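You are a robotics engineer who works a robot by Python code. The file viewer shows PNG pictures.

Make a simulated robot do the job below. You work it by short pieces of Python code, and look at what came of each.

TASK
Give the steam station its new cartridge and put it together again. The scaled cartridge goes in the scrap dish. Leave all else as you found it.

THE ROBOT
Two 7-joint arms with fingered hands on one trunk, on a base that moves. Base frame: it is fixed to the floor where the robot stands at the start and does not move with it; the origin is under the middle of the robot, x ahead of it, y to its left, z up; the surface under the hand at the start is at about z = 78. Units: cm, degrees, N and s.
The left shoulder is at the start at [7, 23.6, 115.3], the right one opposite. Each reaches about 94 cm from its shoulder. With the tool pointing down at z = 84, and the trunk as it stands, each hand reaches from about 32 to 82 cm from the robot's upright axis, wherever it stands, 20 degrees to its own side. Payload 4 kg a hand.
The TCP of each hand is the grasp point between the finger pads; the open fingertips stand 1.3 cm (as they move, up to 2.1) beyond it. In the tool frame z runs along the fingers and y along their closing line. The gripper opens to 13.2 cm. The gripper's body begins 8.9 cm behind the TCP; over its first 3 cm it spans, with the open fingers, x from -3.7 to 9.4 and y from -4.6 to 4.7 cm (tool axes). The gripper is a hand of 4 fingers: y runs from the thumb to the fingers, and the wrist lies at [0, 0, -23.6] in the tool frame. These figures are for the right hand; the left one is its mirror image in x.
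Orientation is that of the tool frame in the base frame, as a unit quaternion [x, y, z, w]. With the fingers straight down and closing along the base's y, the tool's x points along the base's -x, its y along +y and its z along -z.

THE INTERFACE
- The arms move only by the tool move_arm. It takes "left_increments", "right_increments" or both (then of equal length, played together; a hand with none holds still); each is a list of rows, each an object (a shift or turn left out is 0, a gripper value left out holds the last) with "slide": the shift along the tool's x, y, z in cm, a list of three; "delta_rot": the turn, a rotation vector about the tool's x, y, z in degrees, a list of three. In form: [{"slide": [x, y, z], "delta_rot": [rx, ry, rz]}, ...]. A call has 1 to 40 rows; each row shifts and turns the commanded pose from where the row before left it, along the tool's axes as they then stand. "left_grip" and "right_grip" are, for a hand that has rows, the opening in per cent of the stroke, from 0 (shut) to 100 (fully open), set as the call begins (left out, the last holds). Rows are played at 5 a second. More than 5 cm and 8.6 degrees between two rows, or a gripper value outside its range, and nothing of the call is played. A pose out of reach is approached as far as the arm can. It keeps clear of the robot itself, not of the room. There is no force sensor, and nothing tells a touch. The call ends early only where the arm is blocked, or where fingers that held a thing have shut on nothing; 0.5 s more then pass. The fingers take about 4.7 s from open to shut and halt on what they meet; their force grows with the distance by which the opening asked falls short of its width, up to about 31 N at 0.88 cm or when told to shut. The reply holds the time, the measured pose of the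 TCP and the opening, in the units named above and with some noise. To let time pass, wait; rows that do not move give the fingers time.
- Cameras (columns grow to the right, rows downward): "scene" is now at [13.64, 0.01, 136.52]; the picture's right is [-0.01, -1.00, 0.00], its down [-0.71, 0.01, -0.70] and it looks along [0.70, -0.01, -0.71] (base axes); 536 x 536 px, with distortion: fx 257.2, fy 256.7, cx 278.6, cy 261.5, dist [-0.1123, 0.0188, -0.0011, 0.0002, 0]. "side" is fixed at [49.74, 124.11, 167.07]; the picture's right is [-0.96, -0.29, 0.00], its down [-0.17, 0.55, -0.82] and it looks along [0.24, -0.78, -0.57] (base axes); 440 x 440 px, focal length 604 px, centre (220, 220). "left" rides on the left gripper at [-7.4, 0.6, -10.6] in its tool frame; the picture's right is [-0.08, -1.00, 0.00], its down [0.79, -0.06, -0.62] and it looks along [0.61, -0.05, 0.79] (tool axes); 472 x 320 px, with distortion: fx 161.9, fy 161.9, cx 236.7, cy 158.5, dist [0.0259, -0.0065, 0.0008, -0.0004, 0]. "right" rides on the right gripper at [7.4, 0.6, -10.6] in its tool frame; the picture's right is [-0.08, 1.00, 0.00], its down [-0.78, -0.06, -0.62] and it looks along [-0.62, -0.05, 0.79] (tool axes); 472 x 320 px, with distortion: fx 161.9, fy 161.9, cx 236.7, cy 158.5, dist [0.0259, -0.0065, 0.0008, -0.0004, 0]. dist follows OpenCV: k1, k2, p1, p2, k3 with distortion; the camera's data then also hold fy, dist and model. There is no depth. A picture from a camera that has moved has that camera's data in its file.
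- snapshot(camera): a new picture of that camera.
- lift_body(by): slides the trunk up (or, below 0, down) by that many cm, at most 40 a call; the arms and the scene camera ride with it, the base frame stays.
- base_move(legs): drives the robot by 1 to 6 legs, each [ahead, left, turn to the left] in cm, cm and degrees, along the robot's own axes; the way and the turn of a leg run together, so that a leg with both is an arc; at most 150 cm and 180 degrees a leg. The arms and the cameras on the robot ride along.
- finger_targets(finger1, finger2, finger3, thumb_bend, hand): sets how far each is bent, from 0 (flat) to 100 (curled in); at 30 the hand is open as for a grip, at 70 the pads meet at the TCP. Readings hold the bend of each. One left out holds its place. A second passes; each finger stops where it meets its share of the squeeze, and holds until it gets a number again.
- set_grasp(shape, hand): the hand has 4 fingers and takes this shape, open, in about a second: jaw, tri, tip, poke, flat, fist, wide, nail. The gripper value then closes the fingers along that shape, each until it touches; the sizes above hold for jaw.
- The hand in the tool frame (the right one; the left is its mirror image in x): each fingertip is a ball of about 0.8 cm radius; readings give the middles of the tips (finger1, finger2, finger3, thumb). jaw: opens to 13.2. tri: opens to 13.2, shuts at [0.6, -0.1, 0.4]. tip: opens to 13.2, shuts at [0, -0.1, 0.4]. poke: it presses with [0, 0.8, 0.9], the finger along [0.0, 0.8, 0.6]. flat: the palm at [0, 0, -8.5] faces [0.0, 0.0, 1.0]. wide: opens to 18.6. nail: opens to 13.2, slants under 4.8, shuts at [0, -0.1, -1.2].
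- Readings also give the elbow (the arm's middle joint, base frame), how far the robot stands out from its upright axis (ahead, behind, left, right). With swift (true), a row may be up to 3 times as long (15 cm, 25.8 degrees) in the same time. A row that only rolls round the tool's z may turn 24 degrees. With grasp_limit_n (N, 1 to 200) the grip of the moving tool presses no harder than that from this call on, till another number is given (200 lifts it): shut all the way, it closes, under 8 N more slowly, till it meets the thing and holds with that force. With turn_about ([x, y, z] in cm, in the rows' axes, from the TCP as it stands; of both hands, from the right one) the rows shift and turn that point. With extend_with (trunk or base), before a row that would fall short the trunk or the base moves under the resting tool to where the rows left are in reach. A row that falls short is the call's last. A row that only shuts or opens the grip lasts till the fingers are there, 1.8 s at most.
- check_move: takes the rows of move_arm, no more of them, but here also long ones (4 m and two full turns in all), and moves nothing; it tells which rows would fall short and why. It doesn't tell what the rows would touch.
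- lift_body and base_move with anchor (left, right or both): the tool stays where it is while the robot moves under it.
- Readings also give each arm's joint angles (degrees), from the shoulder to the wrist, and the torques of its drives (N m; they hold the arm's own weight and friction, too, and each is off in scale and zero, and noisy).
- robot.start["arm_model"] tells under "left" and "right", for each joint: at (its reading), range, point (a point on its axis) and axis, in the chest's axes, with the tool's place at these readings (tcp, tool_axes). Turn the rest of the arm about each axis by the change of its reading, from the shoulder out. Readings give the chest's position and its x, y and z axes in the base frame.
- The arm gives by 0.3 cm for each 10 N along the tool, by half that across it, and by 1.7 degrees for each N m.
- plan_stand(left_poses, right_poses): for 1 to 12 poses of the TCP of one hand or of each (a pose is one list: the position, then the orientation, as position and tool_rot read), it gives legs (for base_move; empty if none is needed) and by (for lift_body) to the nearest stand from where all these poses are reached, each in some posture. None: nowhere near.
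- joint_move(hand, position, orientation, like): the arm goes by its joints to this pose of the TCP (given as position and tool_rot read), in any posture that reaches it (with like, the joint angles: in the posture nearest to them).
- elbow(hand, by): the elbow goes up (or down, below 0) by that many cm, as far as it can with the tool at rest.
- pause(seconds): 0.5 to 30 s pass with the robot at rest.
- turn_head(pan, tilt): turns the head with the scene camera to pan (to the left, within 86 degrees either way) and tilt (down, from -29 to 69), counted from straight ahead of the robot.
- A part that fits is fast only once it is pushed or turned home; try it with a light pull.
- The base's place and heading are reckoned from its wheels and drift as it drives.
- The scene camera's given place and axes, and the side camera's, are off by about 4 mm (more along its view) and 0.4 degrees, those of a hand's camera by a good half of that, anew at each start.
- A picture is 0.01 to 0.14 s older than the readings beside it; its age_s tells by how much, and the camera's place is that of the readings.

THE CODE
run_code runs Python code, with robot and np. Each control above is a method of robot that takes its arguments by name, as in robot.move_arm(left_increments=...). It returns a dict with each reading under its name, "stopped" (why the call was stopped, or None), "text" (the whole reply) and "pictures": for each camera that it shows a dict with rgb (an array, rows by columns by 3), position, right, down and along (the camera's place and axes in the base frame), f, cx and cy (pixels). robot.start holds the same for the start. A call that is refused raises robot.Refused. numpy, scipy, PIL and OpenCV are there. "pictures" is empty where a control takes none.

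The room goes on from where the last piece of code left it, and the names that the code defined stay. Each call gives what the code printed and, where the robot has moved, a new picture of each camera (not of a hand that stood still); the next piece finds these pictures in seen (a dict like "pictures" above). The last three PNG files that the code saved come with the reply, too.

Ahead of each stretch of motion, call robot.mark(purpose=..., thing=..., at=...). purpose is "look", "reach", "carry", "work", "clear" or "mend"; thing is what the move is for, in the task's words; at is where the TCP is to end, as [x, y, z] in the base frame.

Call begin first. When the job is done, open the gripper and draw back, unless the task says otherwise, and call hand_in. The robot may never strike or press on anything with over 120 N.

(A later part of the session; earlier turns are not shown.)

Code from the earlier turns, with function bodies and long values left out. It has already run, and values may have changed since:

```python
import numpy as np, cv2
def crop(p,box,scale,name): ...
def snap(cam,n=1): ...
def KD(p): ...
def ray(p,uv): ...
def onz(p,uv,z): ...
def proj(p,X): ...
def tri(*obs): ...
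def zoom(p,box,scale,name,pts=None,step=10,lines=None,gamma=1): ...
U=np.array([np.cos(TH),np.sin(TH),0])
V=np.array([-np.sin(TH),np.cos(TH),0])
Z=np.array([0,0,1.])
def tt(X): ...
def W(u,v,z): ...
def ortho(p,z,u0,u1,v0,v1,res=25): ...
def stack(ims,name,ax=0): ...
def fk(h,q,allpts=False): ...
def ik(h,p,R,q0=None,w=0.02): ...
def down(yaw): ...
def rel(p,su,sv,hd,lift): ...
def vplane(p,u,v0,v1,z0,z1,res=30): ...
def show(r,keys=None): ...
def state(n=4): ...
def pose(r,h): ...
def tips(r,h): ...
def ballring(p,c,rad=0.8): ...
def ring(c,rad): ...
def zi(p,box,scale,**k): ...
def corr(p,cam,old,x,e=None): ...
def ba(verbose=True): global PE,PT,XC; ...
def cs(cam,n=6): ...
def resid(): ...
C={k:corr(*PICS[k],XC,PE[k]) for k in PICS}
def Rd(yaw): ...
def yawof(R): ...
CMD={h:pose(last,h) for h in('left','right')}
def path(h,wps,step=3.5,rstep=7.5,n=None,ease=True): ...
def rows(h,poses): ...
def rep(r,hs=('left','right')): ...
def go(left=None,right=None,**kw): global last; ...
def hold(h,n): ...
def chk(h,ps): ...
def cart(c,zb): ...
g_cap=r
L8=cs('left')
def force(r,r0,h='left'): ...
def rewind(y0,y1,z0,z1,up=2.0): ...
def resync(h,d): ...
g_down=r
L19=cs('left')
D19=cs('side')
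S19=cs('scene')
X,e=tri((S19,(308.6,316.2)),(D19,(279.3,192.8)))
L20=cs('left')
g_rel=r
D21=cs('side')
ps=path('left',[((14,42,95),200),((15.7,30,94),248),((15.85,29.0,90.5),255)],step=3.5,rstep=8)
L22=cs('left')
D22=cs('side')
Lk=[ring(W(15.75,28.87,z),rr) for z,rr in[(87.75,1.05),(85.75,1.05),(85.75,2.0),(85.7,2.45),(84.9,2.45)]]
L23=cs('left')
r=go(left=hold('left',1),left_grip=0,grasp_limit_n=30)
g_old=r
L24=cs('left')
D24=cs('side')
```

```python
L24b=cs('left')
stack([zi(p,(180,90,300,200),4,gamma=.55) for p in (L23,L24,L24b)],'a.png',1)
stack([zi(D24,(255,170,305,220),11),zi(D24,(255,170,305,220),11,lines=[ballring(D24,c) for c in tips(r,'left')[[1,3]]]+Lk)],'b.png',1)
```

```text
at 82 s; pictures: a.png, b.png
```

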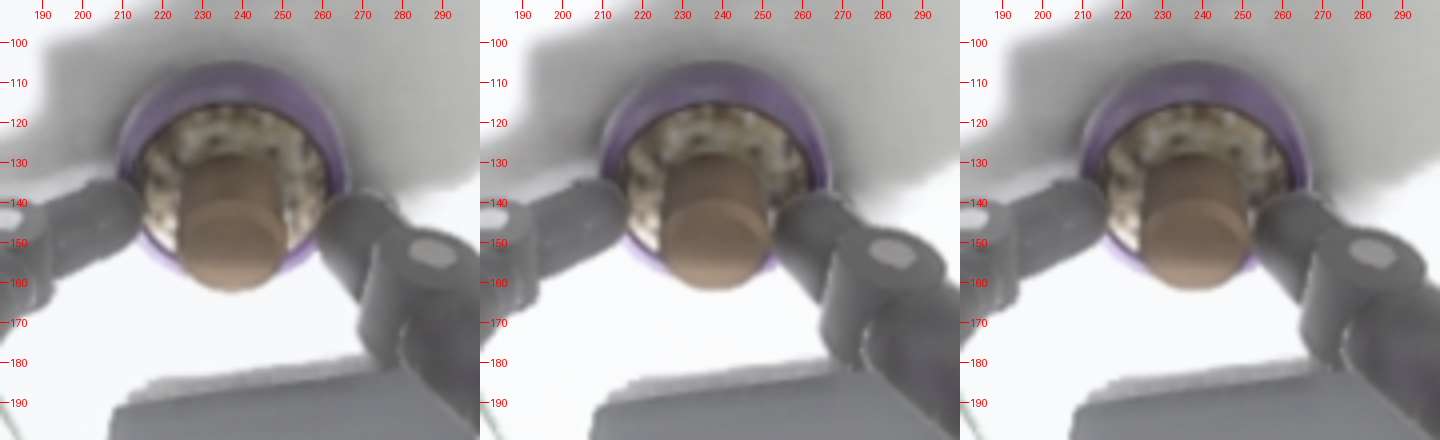

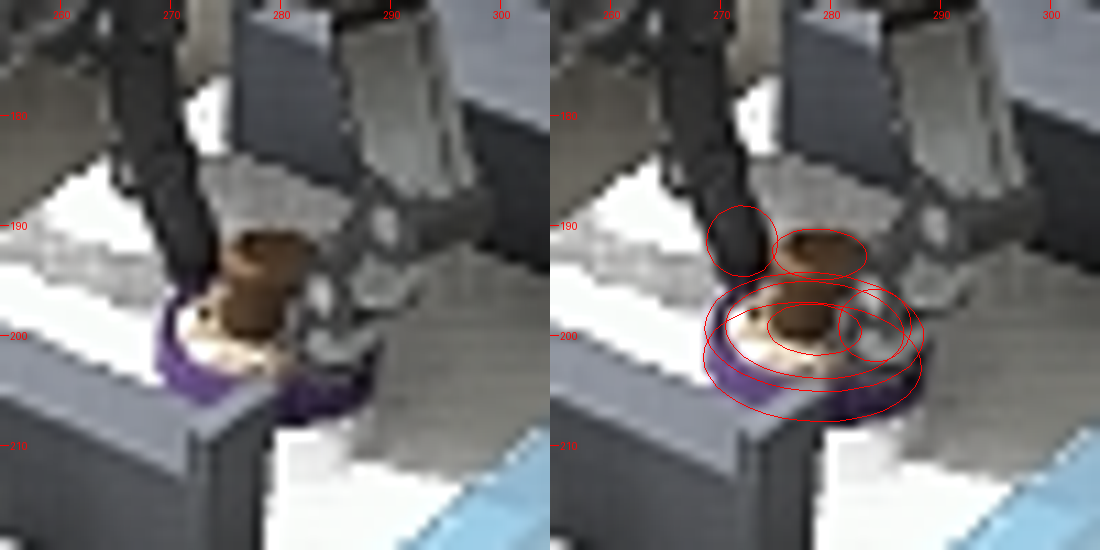

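```python
robot.mark(purpose='mend',thing='scaled cartridge',at=W(15.8,28.83,87.58).round(1).tolist())
r=go(left=[(W(15.8,28.83,87.58),Rd(255))]*2,left_grip=27)
r=go(left=hold('left',4),left_grip=0,grasp_limit_n=30)
g_old=r; L24c=cs('left'); D24c=cs('side')
stack([zi(p,(180,90,300,200),4,gamma=.55) for p in (L24,L24c)],'a.png',1)
stack([zi(D24,(255,170,305,220),11),zi(D24c,(255,170,305,220),11)],'b.png',1)
```

```text
t 83.2 stopped None chest [30.88, 32.27, 127.65]
  left [15.73 29.   87.51] cmd [15.8  28.83 87.58] yaw -105.1 tilt [-0.1  0.2] open 3.43 
    q [93.0, -8.5, -112.3, 69.4, -69.6, 10.4, 159.6] tq [21.4, 0.14, 7.61, -1.93, -0.1, -0.1, 0.04] 
    tips [[-2.29, 10.2, -1.22], [0.05, 2.61, 0.55], [2.31, 9.92, -0.99], [-0.01, -2.72, 0.46]] bend [2.0, 59.0, 3.0, 59.0]
t 85.1 stopped None chest [30.89, 32.25, 127.65]
  left [15.74 28.98 87.48] cmd [15.8  28.83 87.58] yaw -105.1 tilt [0.1 0.2] open 1.76 
    q [92.9, -8.5, -112.4, 69.5, -69.5, 10.4, 159.7] tq [21.38, 1.07, 7.97, -1.09, -0.23, -0.06, 0.12] 
    tips [[-2.29, 9.27, -0.51], [-0.01, 1.54, 0.54], [2.23, 9.37, -0.53], [0.04, -1.86, 0.29]] bend [11.0, 66.0, 11.0, 64.0]
at 85 s; pictures: scene, left, side, a.png, b.png
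```

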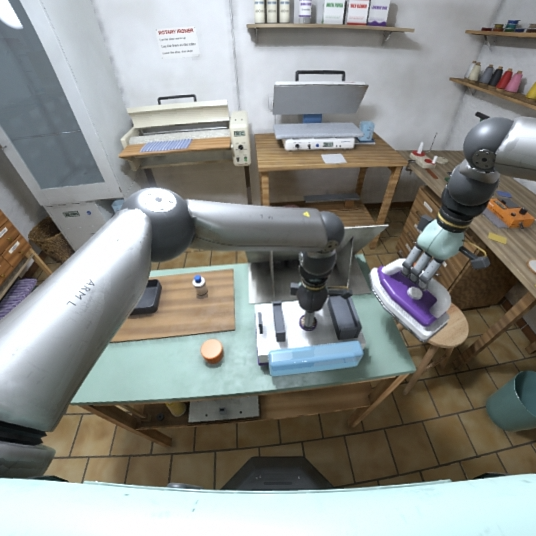

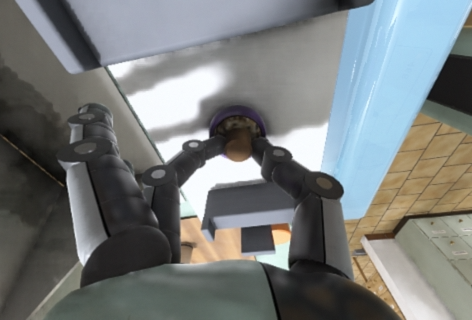

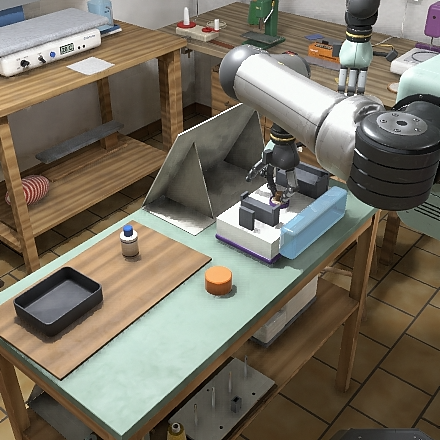

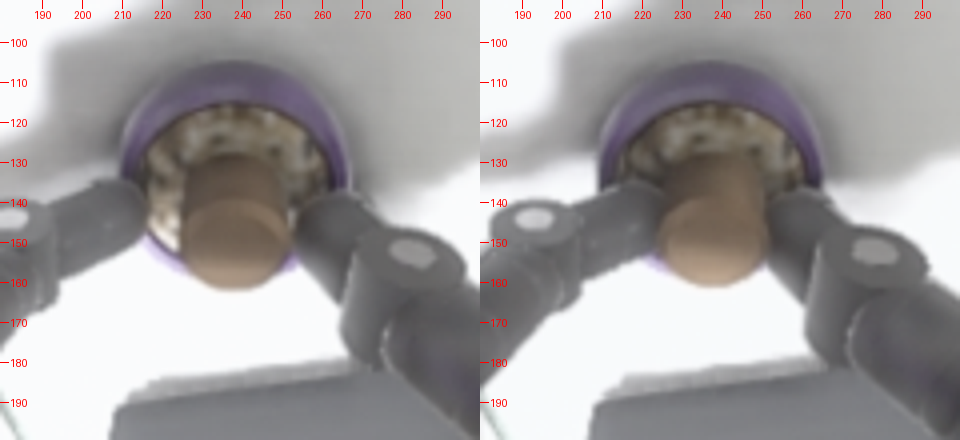

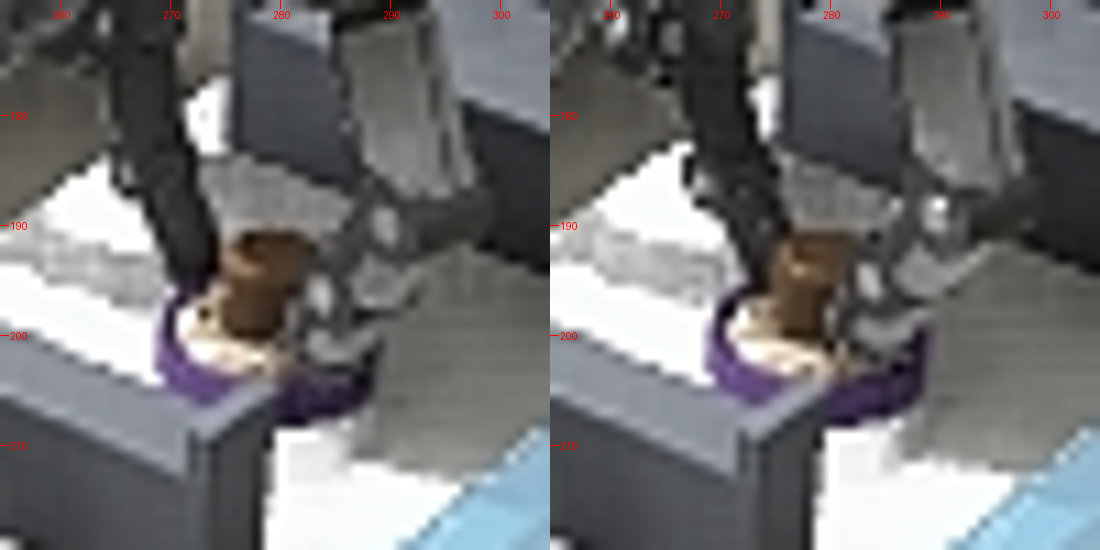

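```python
robot.mark(purpose='work',thing='scaled cartridge',at=W(15.8,28.83,96).round(1).tolist())
r=go(left=path('left',[((15.8,28.83,87.9),255)],n=2,ease=False)); force(r,g_old)
L25a=cs('left')
r=go(left=path('left',[((15.8,28.83,88.7),255)],n=3,ease=False)); force(r,g_old)
L25=cs('left'); D25=cs('side')
stack([zi(p,(190,90,290,200),4,gamma=.6) for p in (L24c,L25a,L25)],'a.png',1)
stack([zi(p,(255,170,305,220),10) for p in (D24c,D25)],'b.png',1)
```

```text
t 86.0 stopped None chest [30.89, 32.26, 127.65]
  left [15.88 28.91 87.87] cmd [15.8  28.83 87.9 ] yaw -105.1 tilt [-0.1  0.2] open 1.77 
    q [93.2, -8.4, -112.1, 69.5, -69.8, 10.6, 159.6] tq [21.27, 0.12, 7.84, -2.16, -0.11, 0.01, 0.02] 
    tips [[-2.3, 8.87, -0.22], [-0.01, 1.54, 0.54], [2.3, 8.83, -0.12], [0.04, -1.76, 0.32]] bend [17.0, 66.0, 17.0, 64.0]
force by hand (u,v,z) [ 0.3 -0.4 -0.3] dtq [-0.11 -0.95 -0.13 -1.07  0.12  0.07 -0.1 ]
t 87.1 stopped None chest [30.89, 32.25, 127.65]
  left [15.79 28.95 88.49] cmd [15.8  28.83 88.7 ] yaw -105.1 tilt [0.1 0.2] open 1.78 
    q [94.0, -8.1, -111.4, 70.3, -70.5, 10.8, 159.9] tq [21.23, 0.87, 8.13, -1.54, -0.19, 0.05, 0.07] 
    tips [[-2.29, 8.25, 0.14], [-0.01, 1.54, 0.54], [2.28, 8.23, 0.19], [-0.01, -1.71, 0.28]] bend [23.0, 66.0, 23.0, 64.0]
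force by hand (u,v,z) [-0.2 -0.1  0.4] dtq [-0.15 -0.2   0.16 -0.45  0.04  0.11 -0.05]
at 87 s; pictures: scene, left, side, a.png, b.png
```

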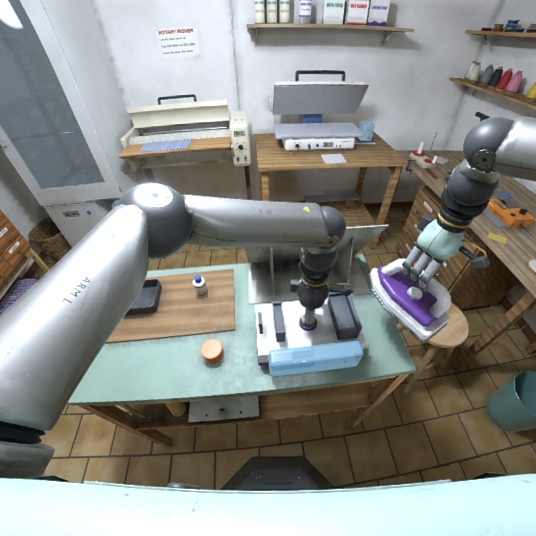

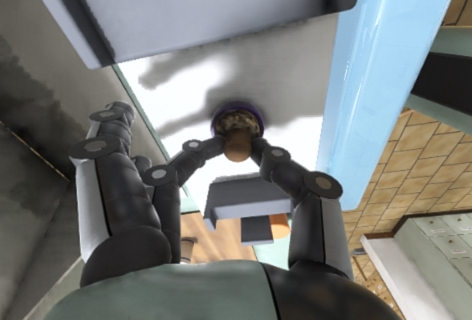

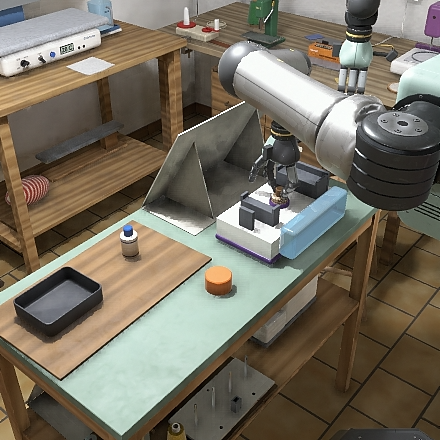

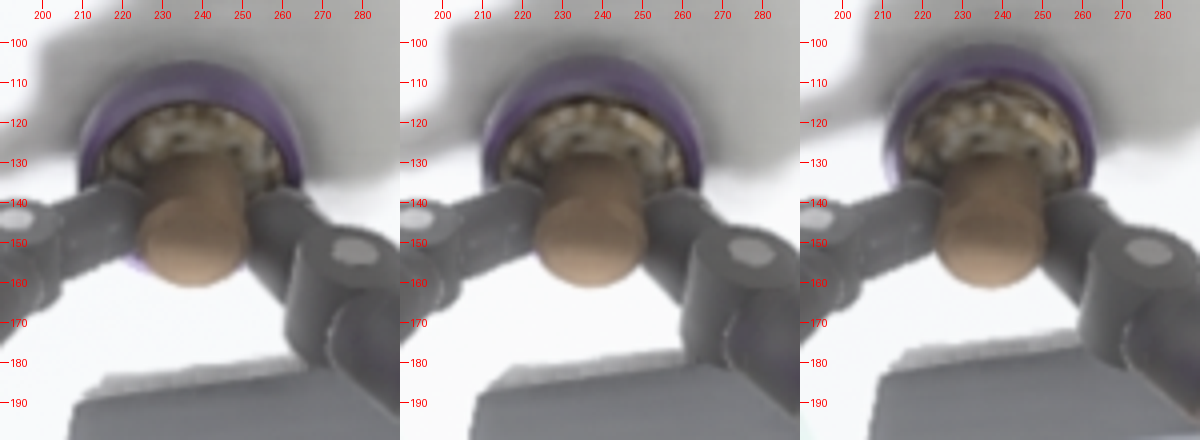

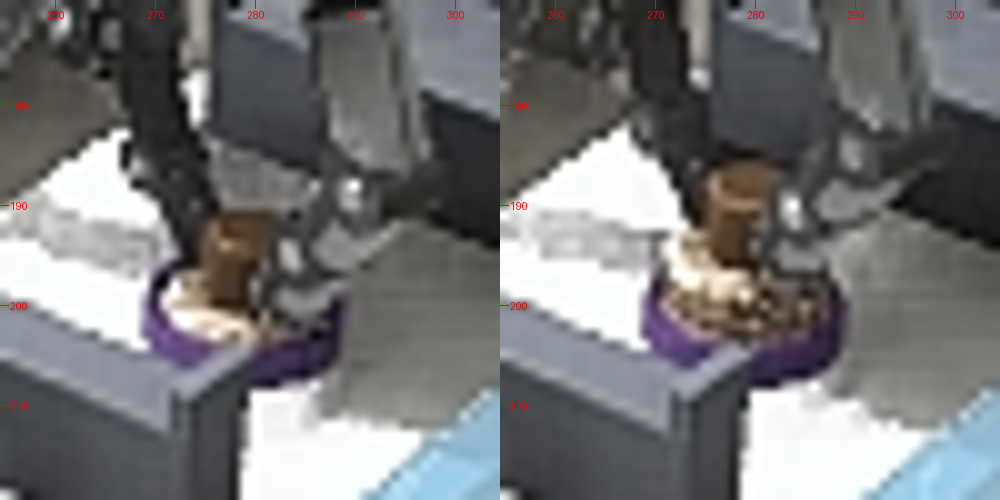

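```python
D0c=C['D0']
dc=np.mean([tt(onz(D0c,uv,82.3)) for uv in [(12,301),(66,264.5),(102.5,286),(47.5,325.5)]],0); print('dish centre',dc)
X,e=tri((C['D0'],(67.5,279)),(C['S0'],(187.5,192))); print('dish floor corner',tt(X),e)
robot.mark(purpose='carry',thing='scaled cartridge',at=W(32.8,82.3,86.7).round(1).tolist())
up=path('left',[((15.8,28.83,94.5),255)],n=4,ease=False)
keep=CMD['left']; CMD['left']=up[-1]
ps=path('left',[((15.8,28.9,96),255),((16.3,35,100),255),((21,54,100),260),((31,78,96.5),268),((32.8,82.3,91),270),((32.8,82.3,87.6),270)],step=3.8)
CMD['left']=keep; ps=up+ps
c=robot.check_move(left_increments=rows('left',ps))['text']; print(c)
assert c.startswith('every row')
r=go(left=ps); g_dish=r
L26=cs('left'); D26=cs('side'); S26=cs('scene')
zoom(D26,(0,220,150,350),7,'a.png')
stack([zi(D26,(260,178,300,218),13,step=5),zi(S26,(288,300,328,340),13,step=5)],'b.png',1)
zoom(L26,(150,50,330,200),6,'c.png',gamma=.6)
```

```text
dish centre [33.0475 83.3875 82.3   ]
dish floor corner [36.37 78.35 80.89] [0.15, 0.15]
every row is in reach
left fingertips at the last pose, as now bent (base frame): [[115.5, 37.6, 87.5], [110.3, 42.3, 87.2], [117.3, 41.8, 87.5], [107.3, 43.5, 87.4]]
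t 92.8 stopped None chest [31.09, 32.62, 126.97]
  left [32.88 82.42 87.72] cmd [32.8 82.3 87.6] yaw -90.1 tilt [-0.1  0.5] open 1.77 
    q [94.9, 37.1, -125.8, 49.3, -66.4, 23.5, 111.3] tq [24.09, -0.11, 6.04, -3.36, -0.04, -0.18, 0.09] 
    tips [[-2.3, 7.8, 0.46], [-0.01, 1.54, 0.54], [2.33, 7.79, 0.45], [0.04, -1.68, 0.17]] bend [26.0, 66.0, 26.0, 64.0]
at 93 s; pictures: scene, left, side, a.png, b.png, c.png
```

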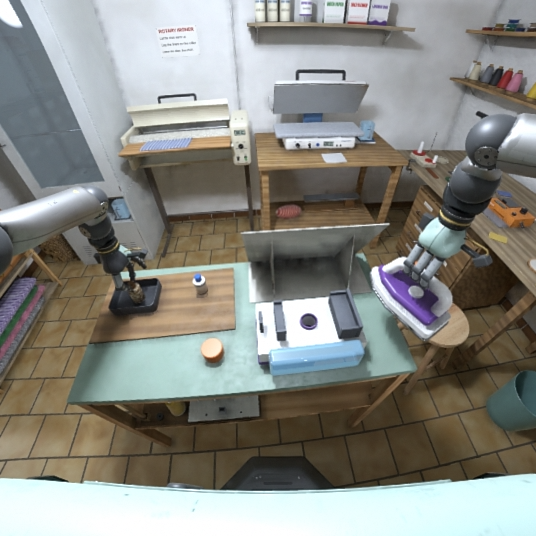

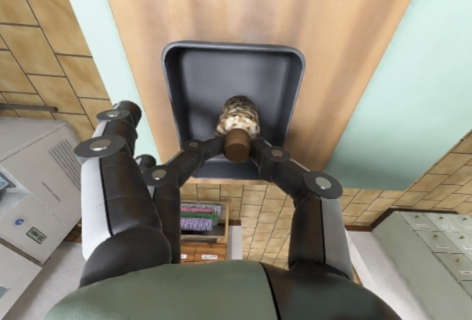

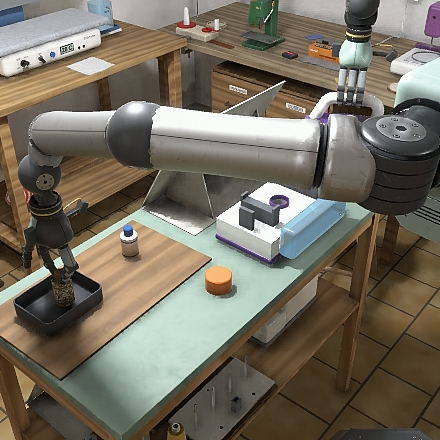

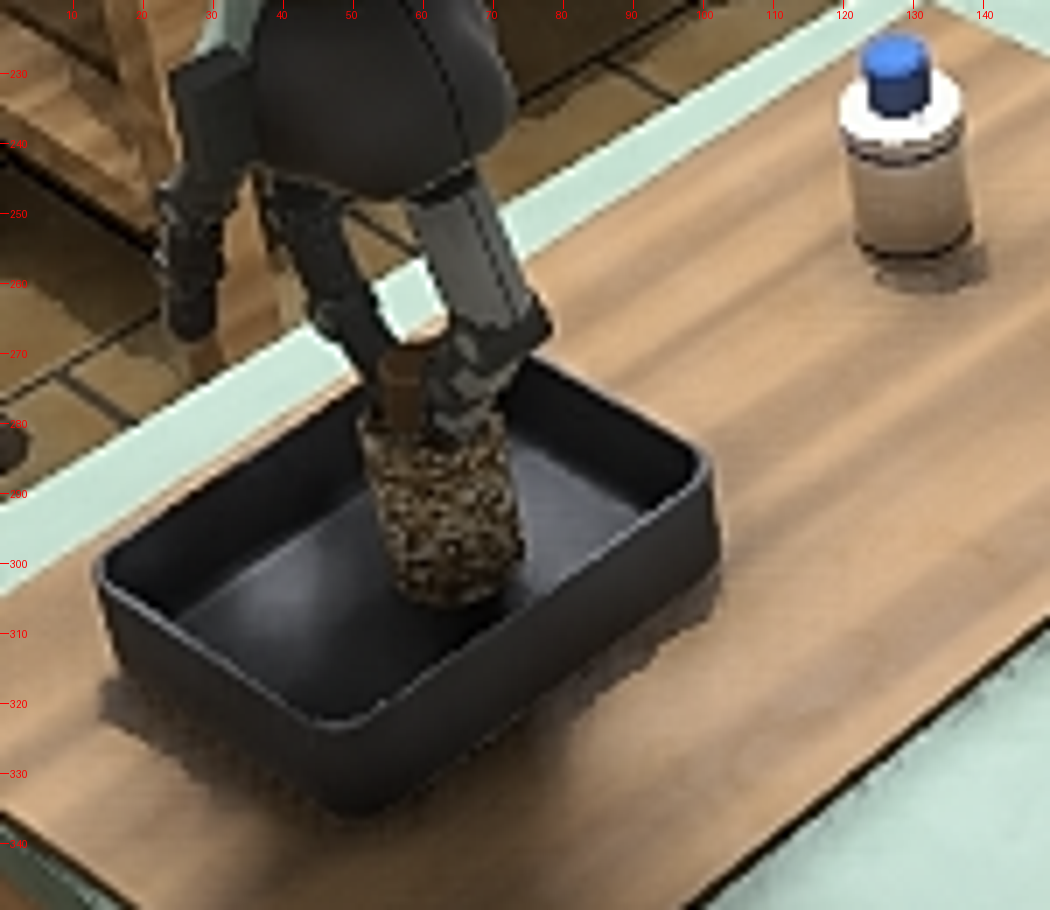

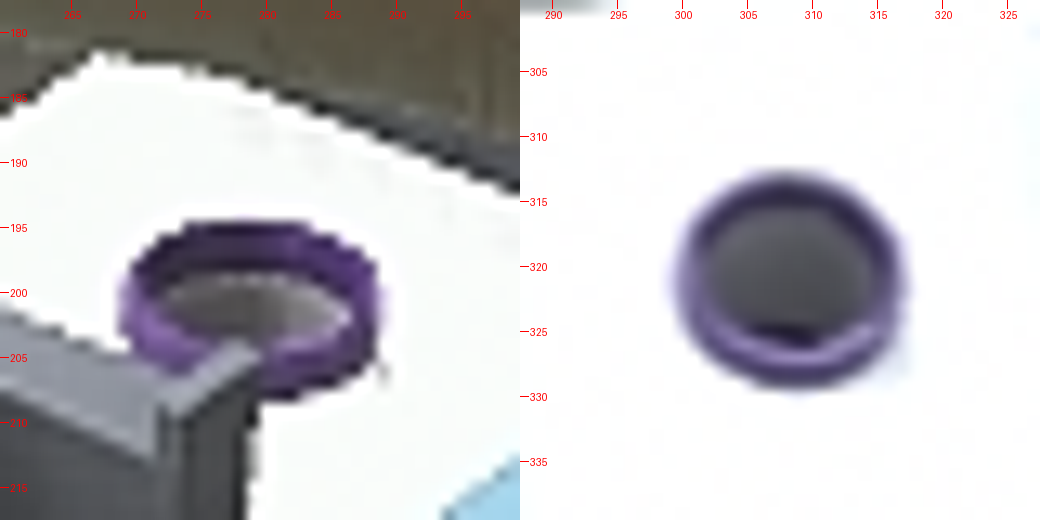

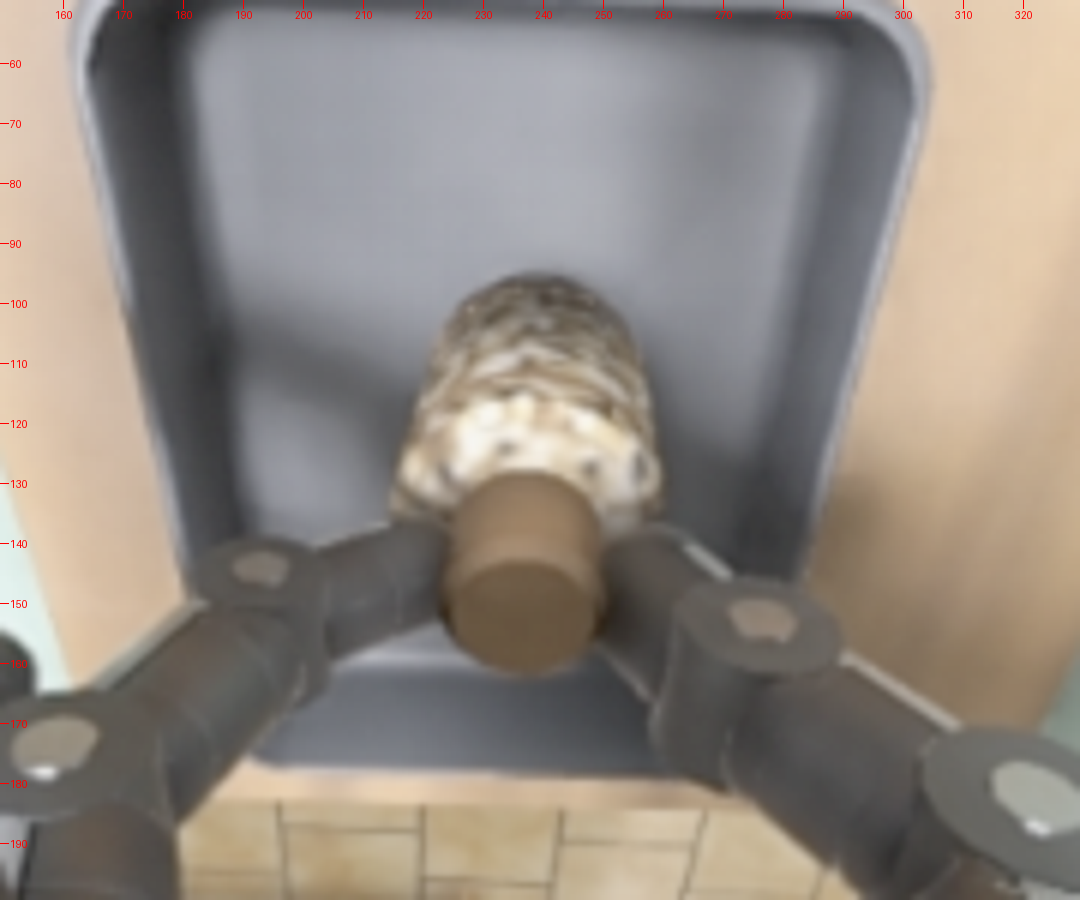

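```python
def cartlines(top,ax,Ln=7.9):
    ax=ax/np.linalg.norm(ax); a=np.cross(ax,[0,1,0]); a/=np.linalg.norm(a); b=np.cross(ax,a); t=np.linspace(0,2*np.pi,40)
    return [top+ax*d+rr*(np.outer(np.cos(t),a)+np.outer(np.sin(t),b)) for d,rr in[(0.1,1.0),(2.0,1.0),(2.1,2.0),(Ln-.4,2.0),(Ln,1.6)]]
def inhand(r,x,y,z,tx,ty):
    p,R=pose(r,'left'); return cartlines(p+R@[x,y,z],R@[np.tan(np.radians(tx)),np.tan(np.radians(ty)),1])
Lh=inhand(r,-0.05,-0.02,-0.33,0,-2.5)
stack([zi(L26,(200,85,280,175),7,lines=Lh,gamma=.6),zi(D26,(42,265,82,310),14,lines=Lh,gamma=.6)],'a.png',1)
Ln=cartlines(W(34.88,61.52,86.55),-Z)
stack([zi(D26,(108,218,148,263),12,lines=Ln),zi(L19,(350,210,446,318),5,lines=Ln)],'b.png',1)
```

```text
at 93 s; pictures: a.png, b.png
```

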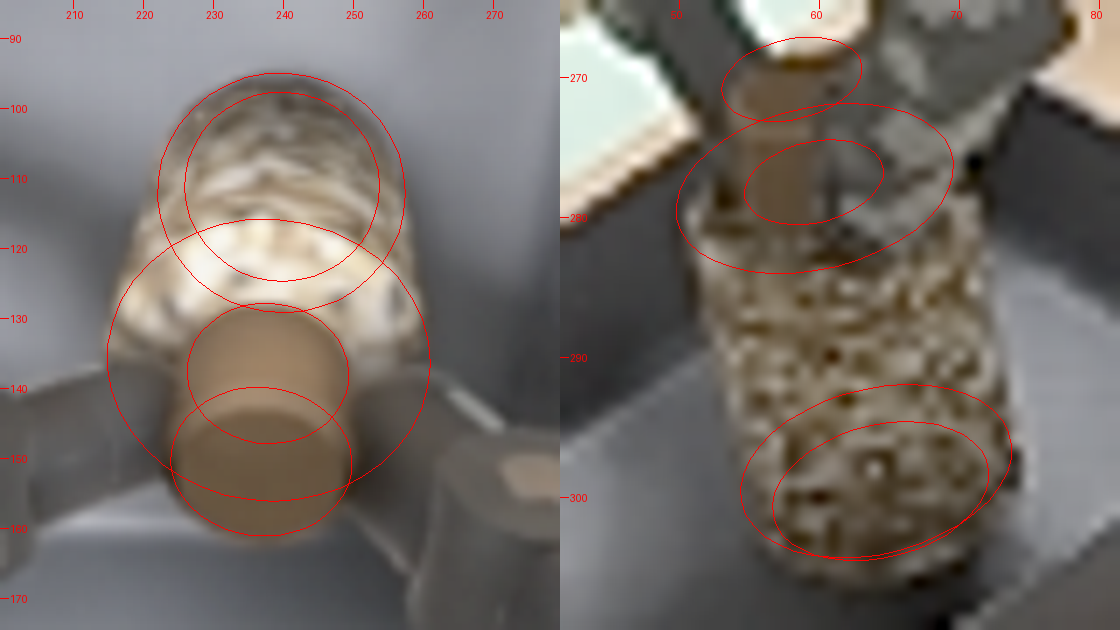

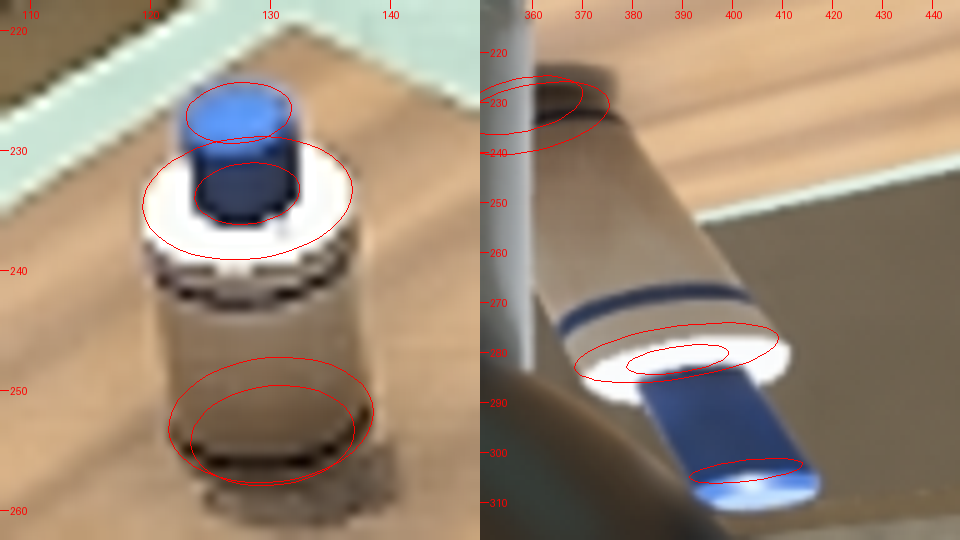

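```python
def fz(r,r0,h='left'):
    import io,contextlib
    q=np.array(r[h+'_joint angles'],float); p,R=fk(h,q); J=np.zeros((3,7))
    for i in range(7):
        d=q.copy(); d[i]+=.01; J[:,i]=(fk(h,d)[0]-p)/100/np.radians(.01)
    dt=np.array(r[h+'_joint torques'])-np.array(r0[h+'_joint torques']); w=1/np.array([.6,.6,.3,.3,.1,.1,.1])
    F=np.array(r['chest axes']).T@np.linalg.lstsq(J.T*w[:,None],dt*w,rcond=None)[0]
    F=np.array([F@U,F@V,F[2]]); print('   F',F.round(1),'dtq',dt.round(2)); return F
z=86.6
r=go(left=path('left',[((32.8,82.3,z),270)],n=3))
while fz(r,g_dish)[2]>-2.5 and z>86.2:
    z-=0.25; r=go(left=[(W(32.8,82.3,z),Rd(270))])
L27=cs('left'); D27=cs('side')
stack([zi(p,(200,85,280,175),6,gamma=.6) for p in (L26,L27)],'a.png',1)
stack([zi(p,(42,265,82,320),12,gamma=.6) for p in (D26,D27)],'b.png',1)
```

```text
t 93.9 stopped None chest [31.08, 32.64, 126.98]
  left [32.78 82.38 86.75] cmd [32.8 82.3 86.6] yaw -90.1 tilt [-0.1  0.5] open 1.77 
    q [93.7, 36.7, -125.7, 48.3, -65.6, 23.5, 111.3] tq [23.05, -0.81, 5.4, -3.92, -0.06, -0.06, 0.03] 
    tips [[-2.3, 7.8, 0.46], [-0.01, 1.54, 0.54], [2.33, 7.79, 0.45], [0.04, -1.68, 0.17]] bend [26.0, 66.0, 26.0, 64.0]
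   F [-0.1  0.1 -1.3] dtq [-1.04 -0.7  -0.64 -0.56 -0.02  0.12 -0.06]
t 94.3 stopped None chest [30.98, 32.56, 127.06]
  left [32.81 82.43 86.62] cmd [32.8  82.3  86.35] yaw -90.1 tilt [-0.1  0.5] open 1.74 
    q [93.4, 36.6, -125.6, 48.0, -65.5, 23.6, 111.2] tq [21.47, -1.0, 5.48, -3.36, 0.07, -0.09, 0.08] 
    tips [[-2.3, 7.8, 0.46], [-0.01, 1.54, 0.54], [2.33, 7.79, 0.45], [0.04, -1.68, 0.17]] bend [26.0, 66.0, 26.0, 64.0]
   F [ 0.3 -0.2 -4. ] dtq [-2.62 -0.89 -0.56  0.    0.11  0.09 -0.01]
at 94 s; pictures: scene, left, side, a.png, b.png
```

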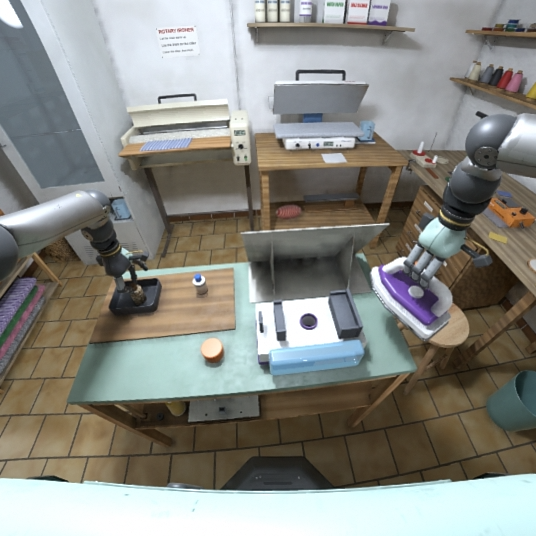

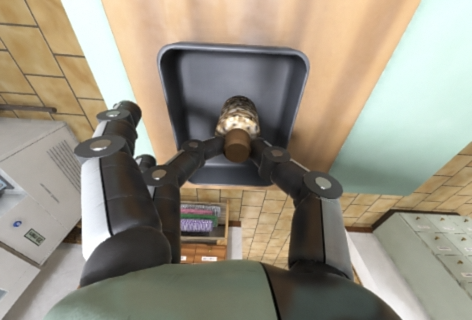

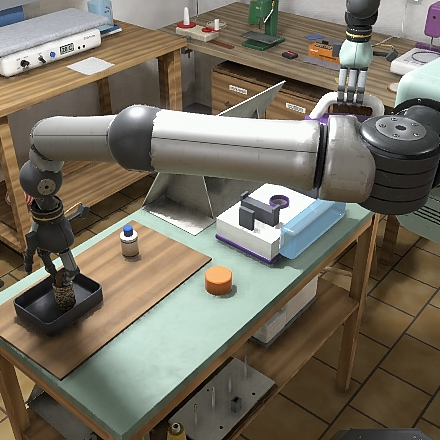

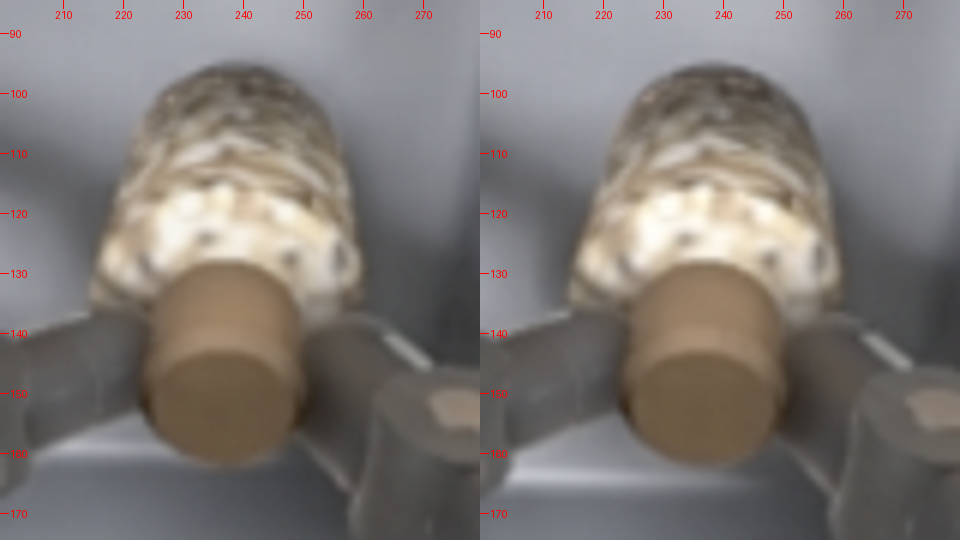

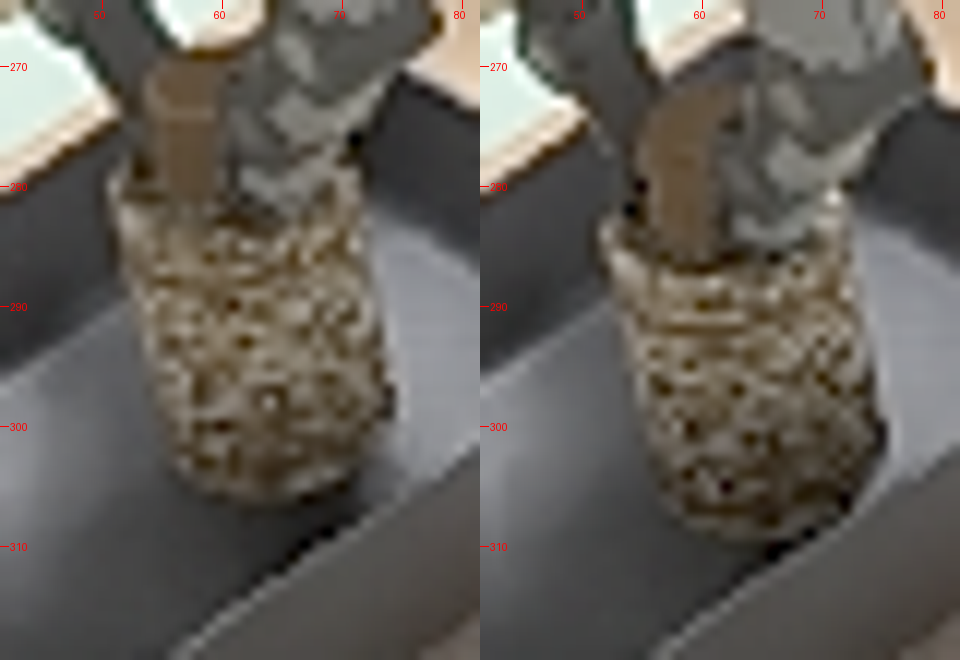

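```python
robot.mark(purpose='clear',thing='scaled cartridge',at=W(32.8,82.3,91).round(1).tolist())
r=go(left=[(W(32.8,82.3,86.45),Rd(270))]*4,left_grip=32)
assert r['left_opening']>3.4
robot.mark(purpose='reach',thing='new cartridge',at=W(35.0,61.5,86.2).round(1).tolist())
ps=path('left',[((32.8,82.3,90),270),((33.3,77,92.5),268),((34.8,64,92),263),((35.0,61.45,89),262)],step=3.2)
r=go(left=ps,left_grip=32)
L28=cs('left'); D28=cs('side'); S28=cs('scene')
zoom(L28,(190,70,290,180),9,'a.png',lines=Ln,step=5)
zoom(D28,(0,190,170,350),6,'b.png')
```

```text
t 95.6 stopped None chest [31.16, 32.63, 127.0]
  left [32.83 82.3  86.64] cmd [32.8  82.3  86.45] yaw -90.1 tilt [-0.1  0.5] open 4.52 
    q [93.4, 36.5, -125.6, 48.0, -65.5, 23.5, 111.2] tq [23.45, -0.26, 5.68, -3.29, -0.14, -0.13, 0.12] 
    tips [[-2.34, 9.25, -0.4], [-0.03, 3.01, 0.54], [2.27, 9.44, -0.63], [0.01, -3.14, 0.27]] bend [11.0, 57.0, 8.0, 56.0]
t 98.6 stopped None chest [31.04, 32.52, 127.19]
  left [34.98 61.54 89.09] cmd [35.   61.45 89.  ] yaw -97.9 tilt [-0.3  0. ] open 4.3 
    q [93.8, 18.2, -119.6, 48.1, -70.4, 21.3, 120.3] tq [24.88, -0.18, 5.71, -2.97, -0.08, -0.05, 0.08] 
    tips [[-2.32, 10.24, -1.23], [-0.05, 2.96, 0.53], [2.33, 9.92, -0.94], [0.0, -3.12, 0.4]] bend [1.0, 57.0, 4.0, 57.0]
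at 99 s; pictures: scene, left, side, a.png, b.png
```

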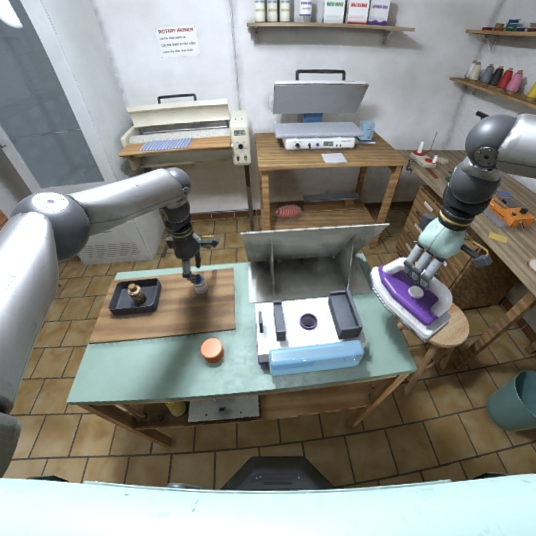

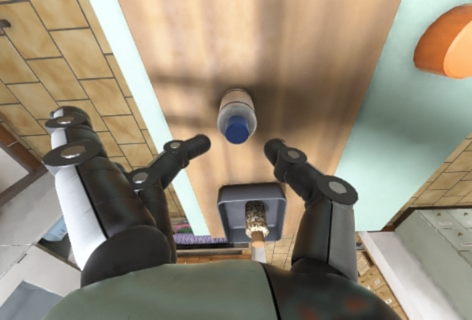

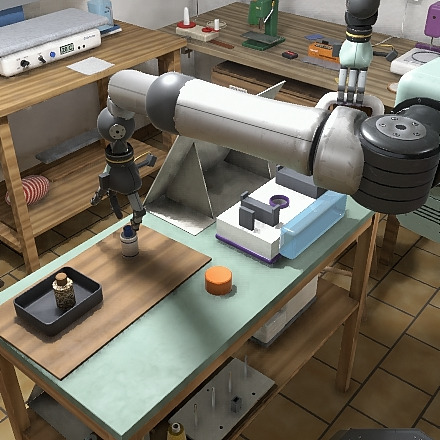

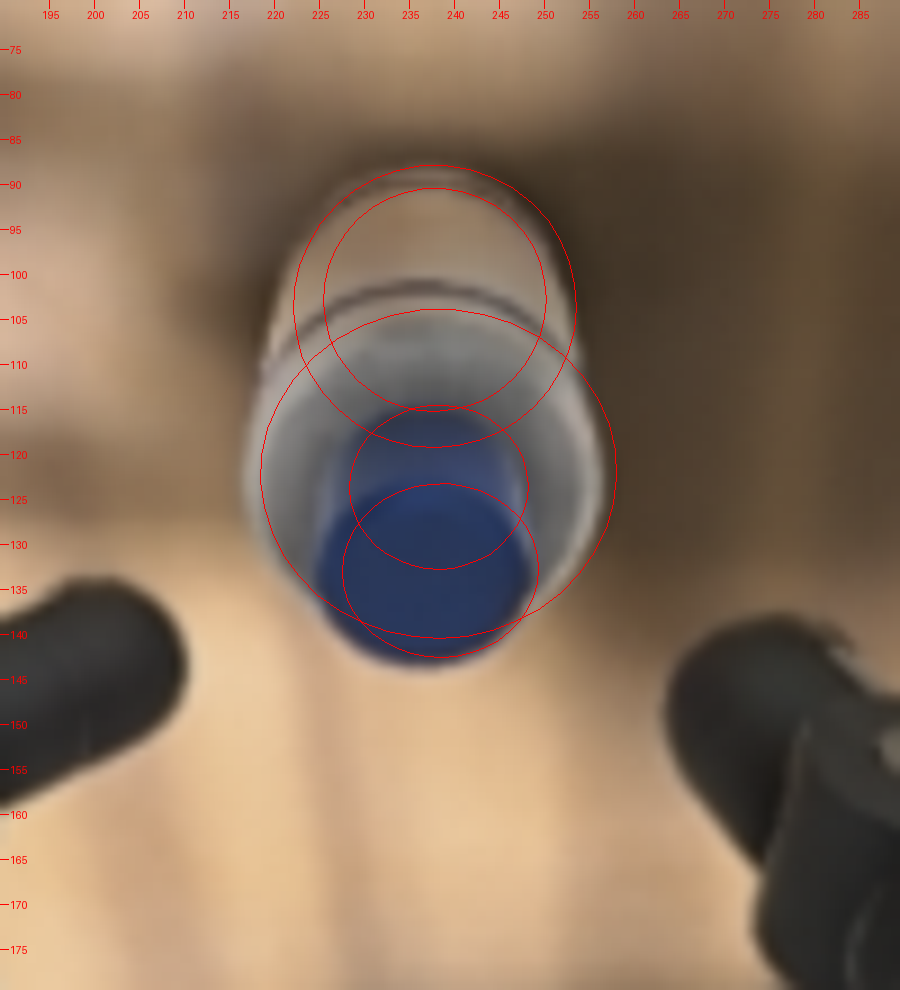

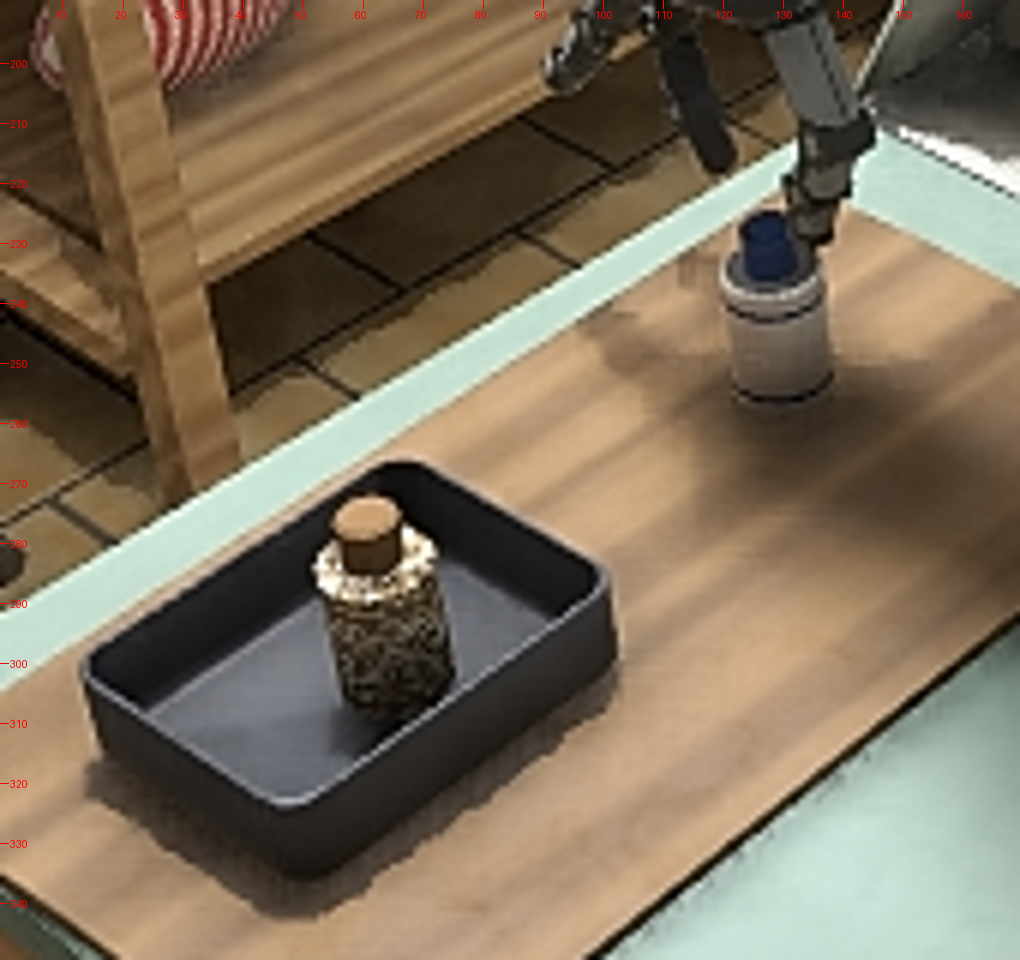

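```python
def totool(p,r,h='left'):
    t,R=pose(r,h); q=dict(p); q['position']=R.T@(p['position']-t)
    for k in('right','down','along'): q[k]=R.T@p[k]
    return q
TT=[totool(p,rr) for p,rr in[(L28,r),(L26,g_dish),(L24c,g_old),(L19,g_down),(L20,g_rel),(L8,g_cap)]]
print([t['position'].round(2) for t in TT])
def T(p):
    q=dict(p)
    for k in('position','right','down','along'): q[k]=np.mean([t[k] for t in TT],0)
    return q
k=onz(T(L28),(236.5,133.5),r['left_position'][2]-86.55); print('knob in tool',k, 'old', onz(T(L24c),(237.3,149.8),-0.25))
p,R=pose(r,'left'); d=R@[k[0]-0.0,k[1]+0.1,0]; tgt=tt(CMD['left'][0]+d); tgt[2]=86.3; print(tgt)
r=go(left=path('left',[(tgt,262)],step=1.2),left_grip=25)
L29=cs('left')
r=go(left=hold('left',6),left_grip=0,grasp_limit_n=12); g_new=r
L30=cs('left'); D30=cs('side')
stack([zi(p,(190,85,290,185),4.5,gamma=.7) for p in (L24c,L29,L30)],'a.png',1)
zoom(D30,(100,200,160,265),13,'b.png',gamma=.7)
```

```text
[array([ -7.35,   0.62, -10.48]), array([ -7.28,   0.52, -10.44]), array([ -7.38,   0.52, -10.64]), array([ -7.23,   0.39, -10.73]), array([ -7.23,   0.39, -10.73]), array([ -7.51,   0.43, -10.43])]
knob in tool [ 0.00558295 -0.07613502  2.54      ] old [-0.12878096 -0.12897064 -0.25      ]
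[35.02 61.45 86.3 ]
t 99.9 stopped None chest [31.04, 32.52, 127.19]
  left [35.09 61.54 86.16] cmd [35.02 61.45 86.3 ] yaw -97.9 tilt [-0.3  0. ] open 3.32 
    q [90.8, 16.9, -120.0, 45.2, -68.4, 21.0, 119.7] tq [25.26, 0.32, 5.48, -2.83, -0.02, -0.21, 0.11] 
    tips [[-2.33, 9.88, -0.9], [0.01, 2.41, 0.45], [2.32, 10.19, -1.18], [-0.01, -2.6, 0.34]] bend [4.0, 60.0, 1.0, 60.0]
t 102.2 stopped None chest [31.04, 32.53, 127.19]
  left [35.07 61.54 86.19] cmd [35.02 61.45 86.3 ] yaw -97.9 tilt [-0.3  0. ] open 1.46 
    q [90.8, 17.1, -119.9, 45.4, -68.4, 20.9, 119.8] tq [25.48, -0.32, 5.56, -3.17, -0.13, -0.11, 0.07] 
    tips [[-2.28, 7.86, 0.31], [-0.02, 1.68, 0.64], [2.34, 8.27, 0.13], [-0.04, -1.73, 0.43]] bend [25.0, 65.0, 23.0, 66.0]
at 102 s; pictures: scene, left, side, a.png, b.png
```

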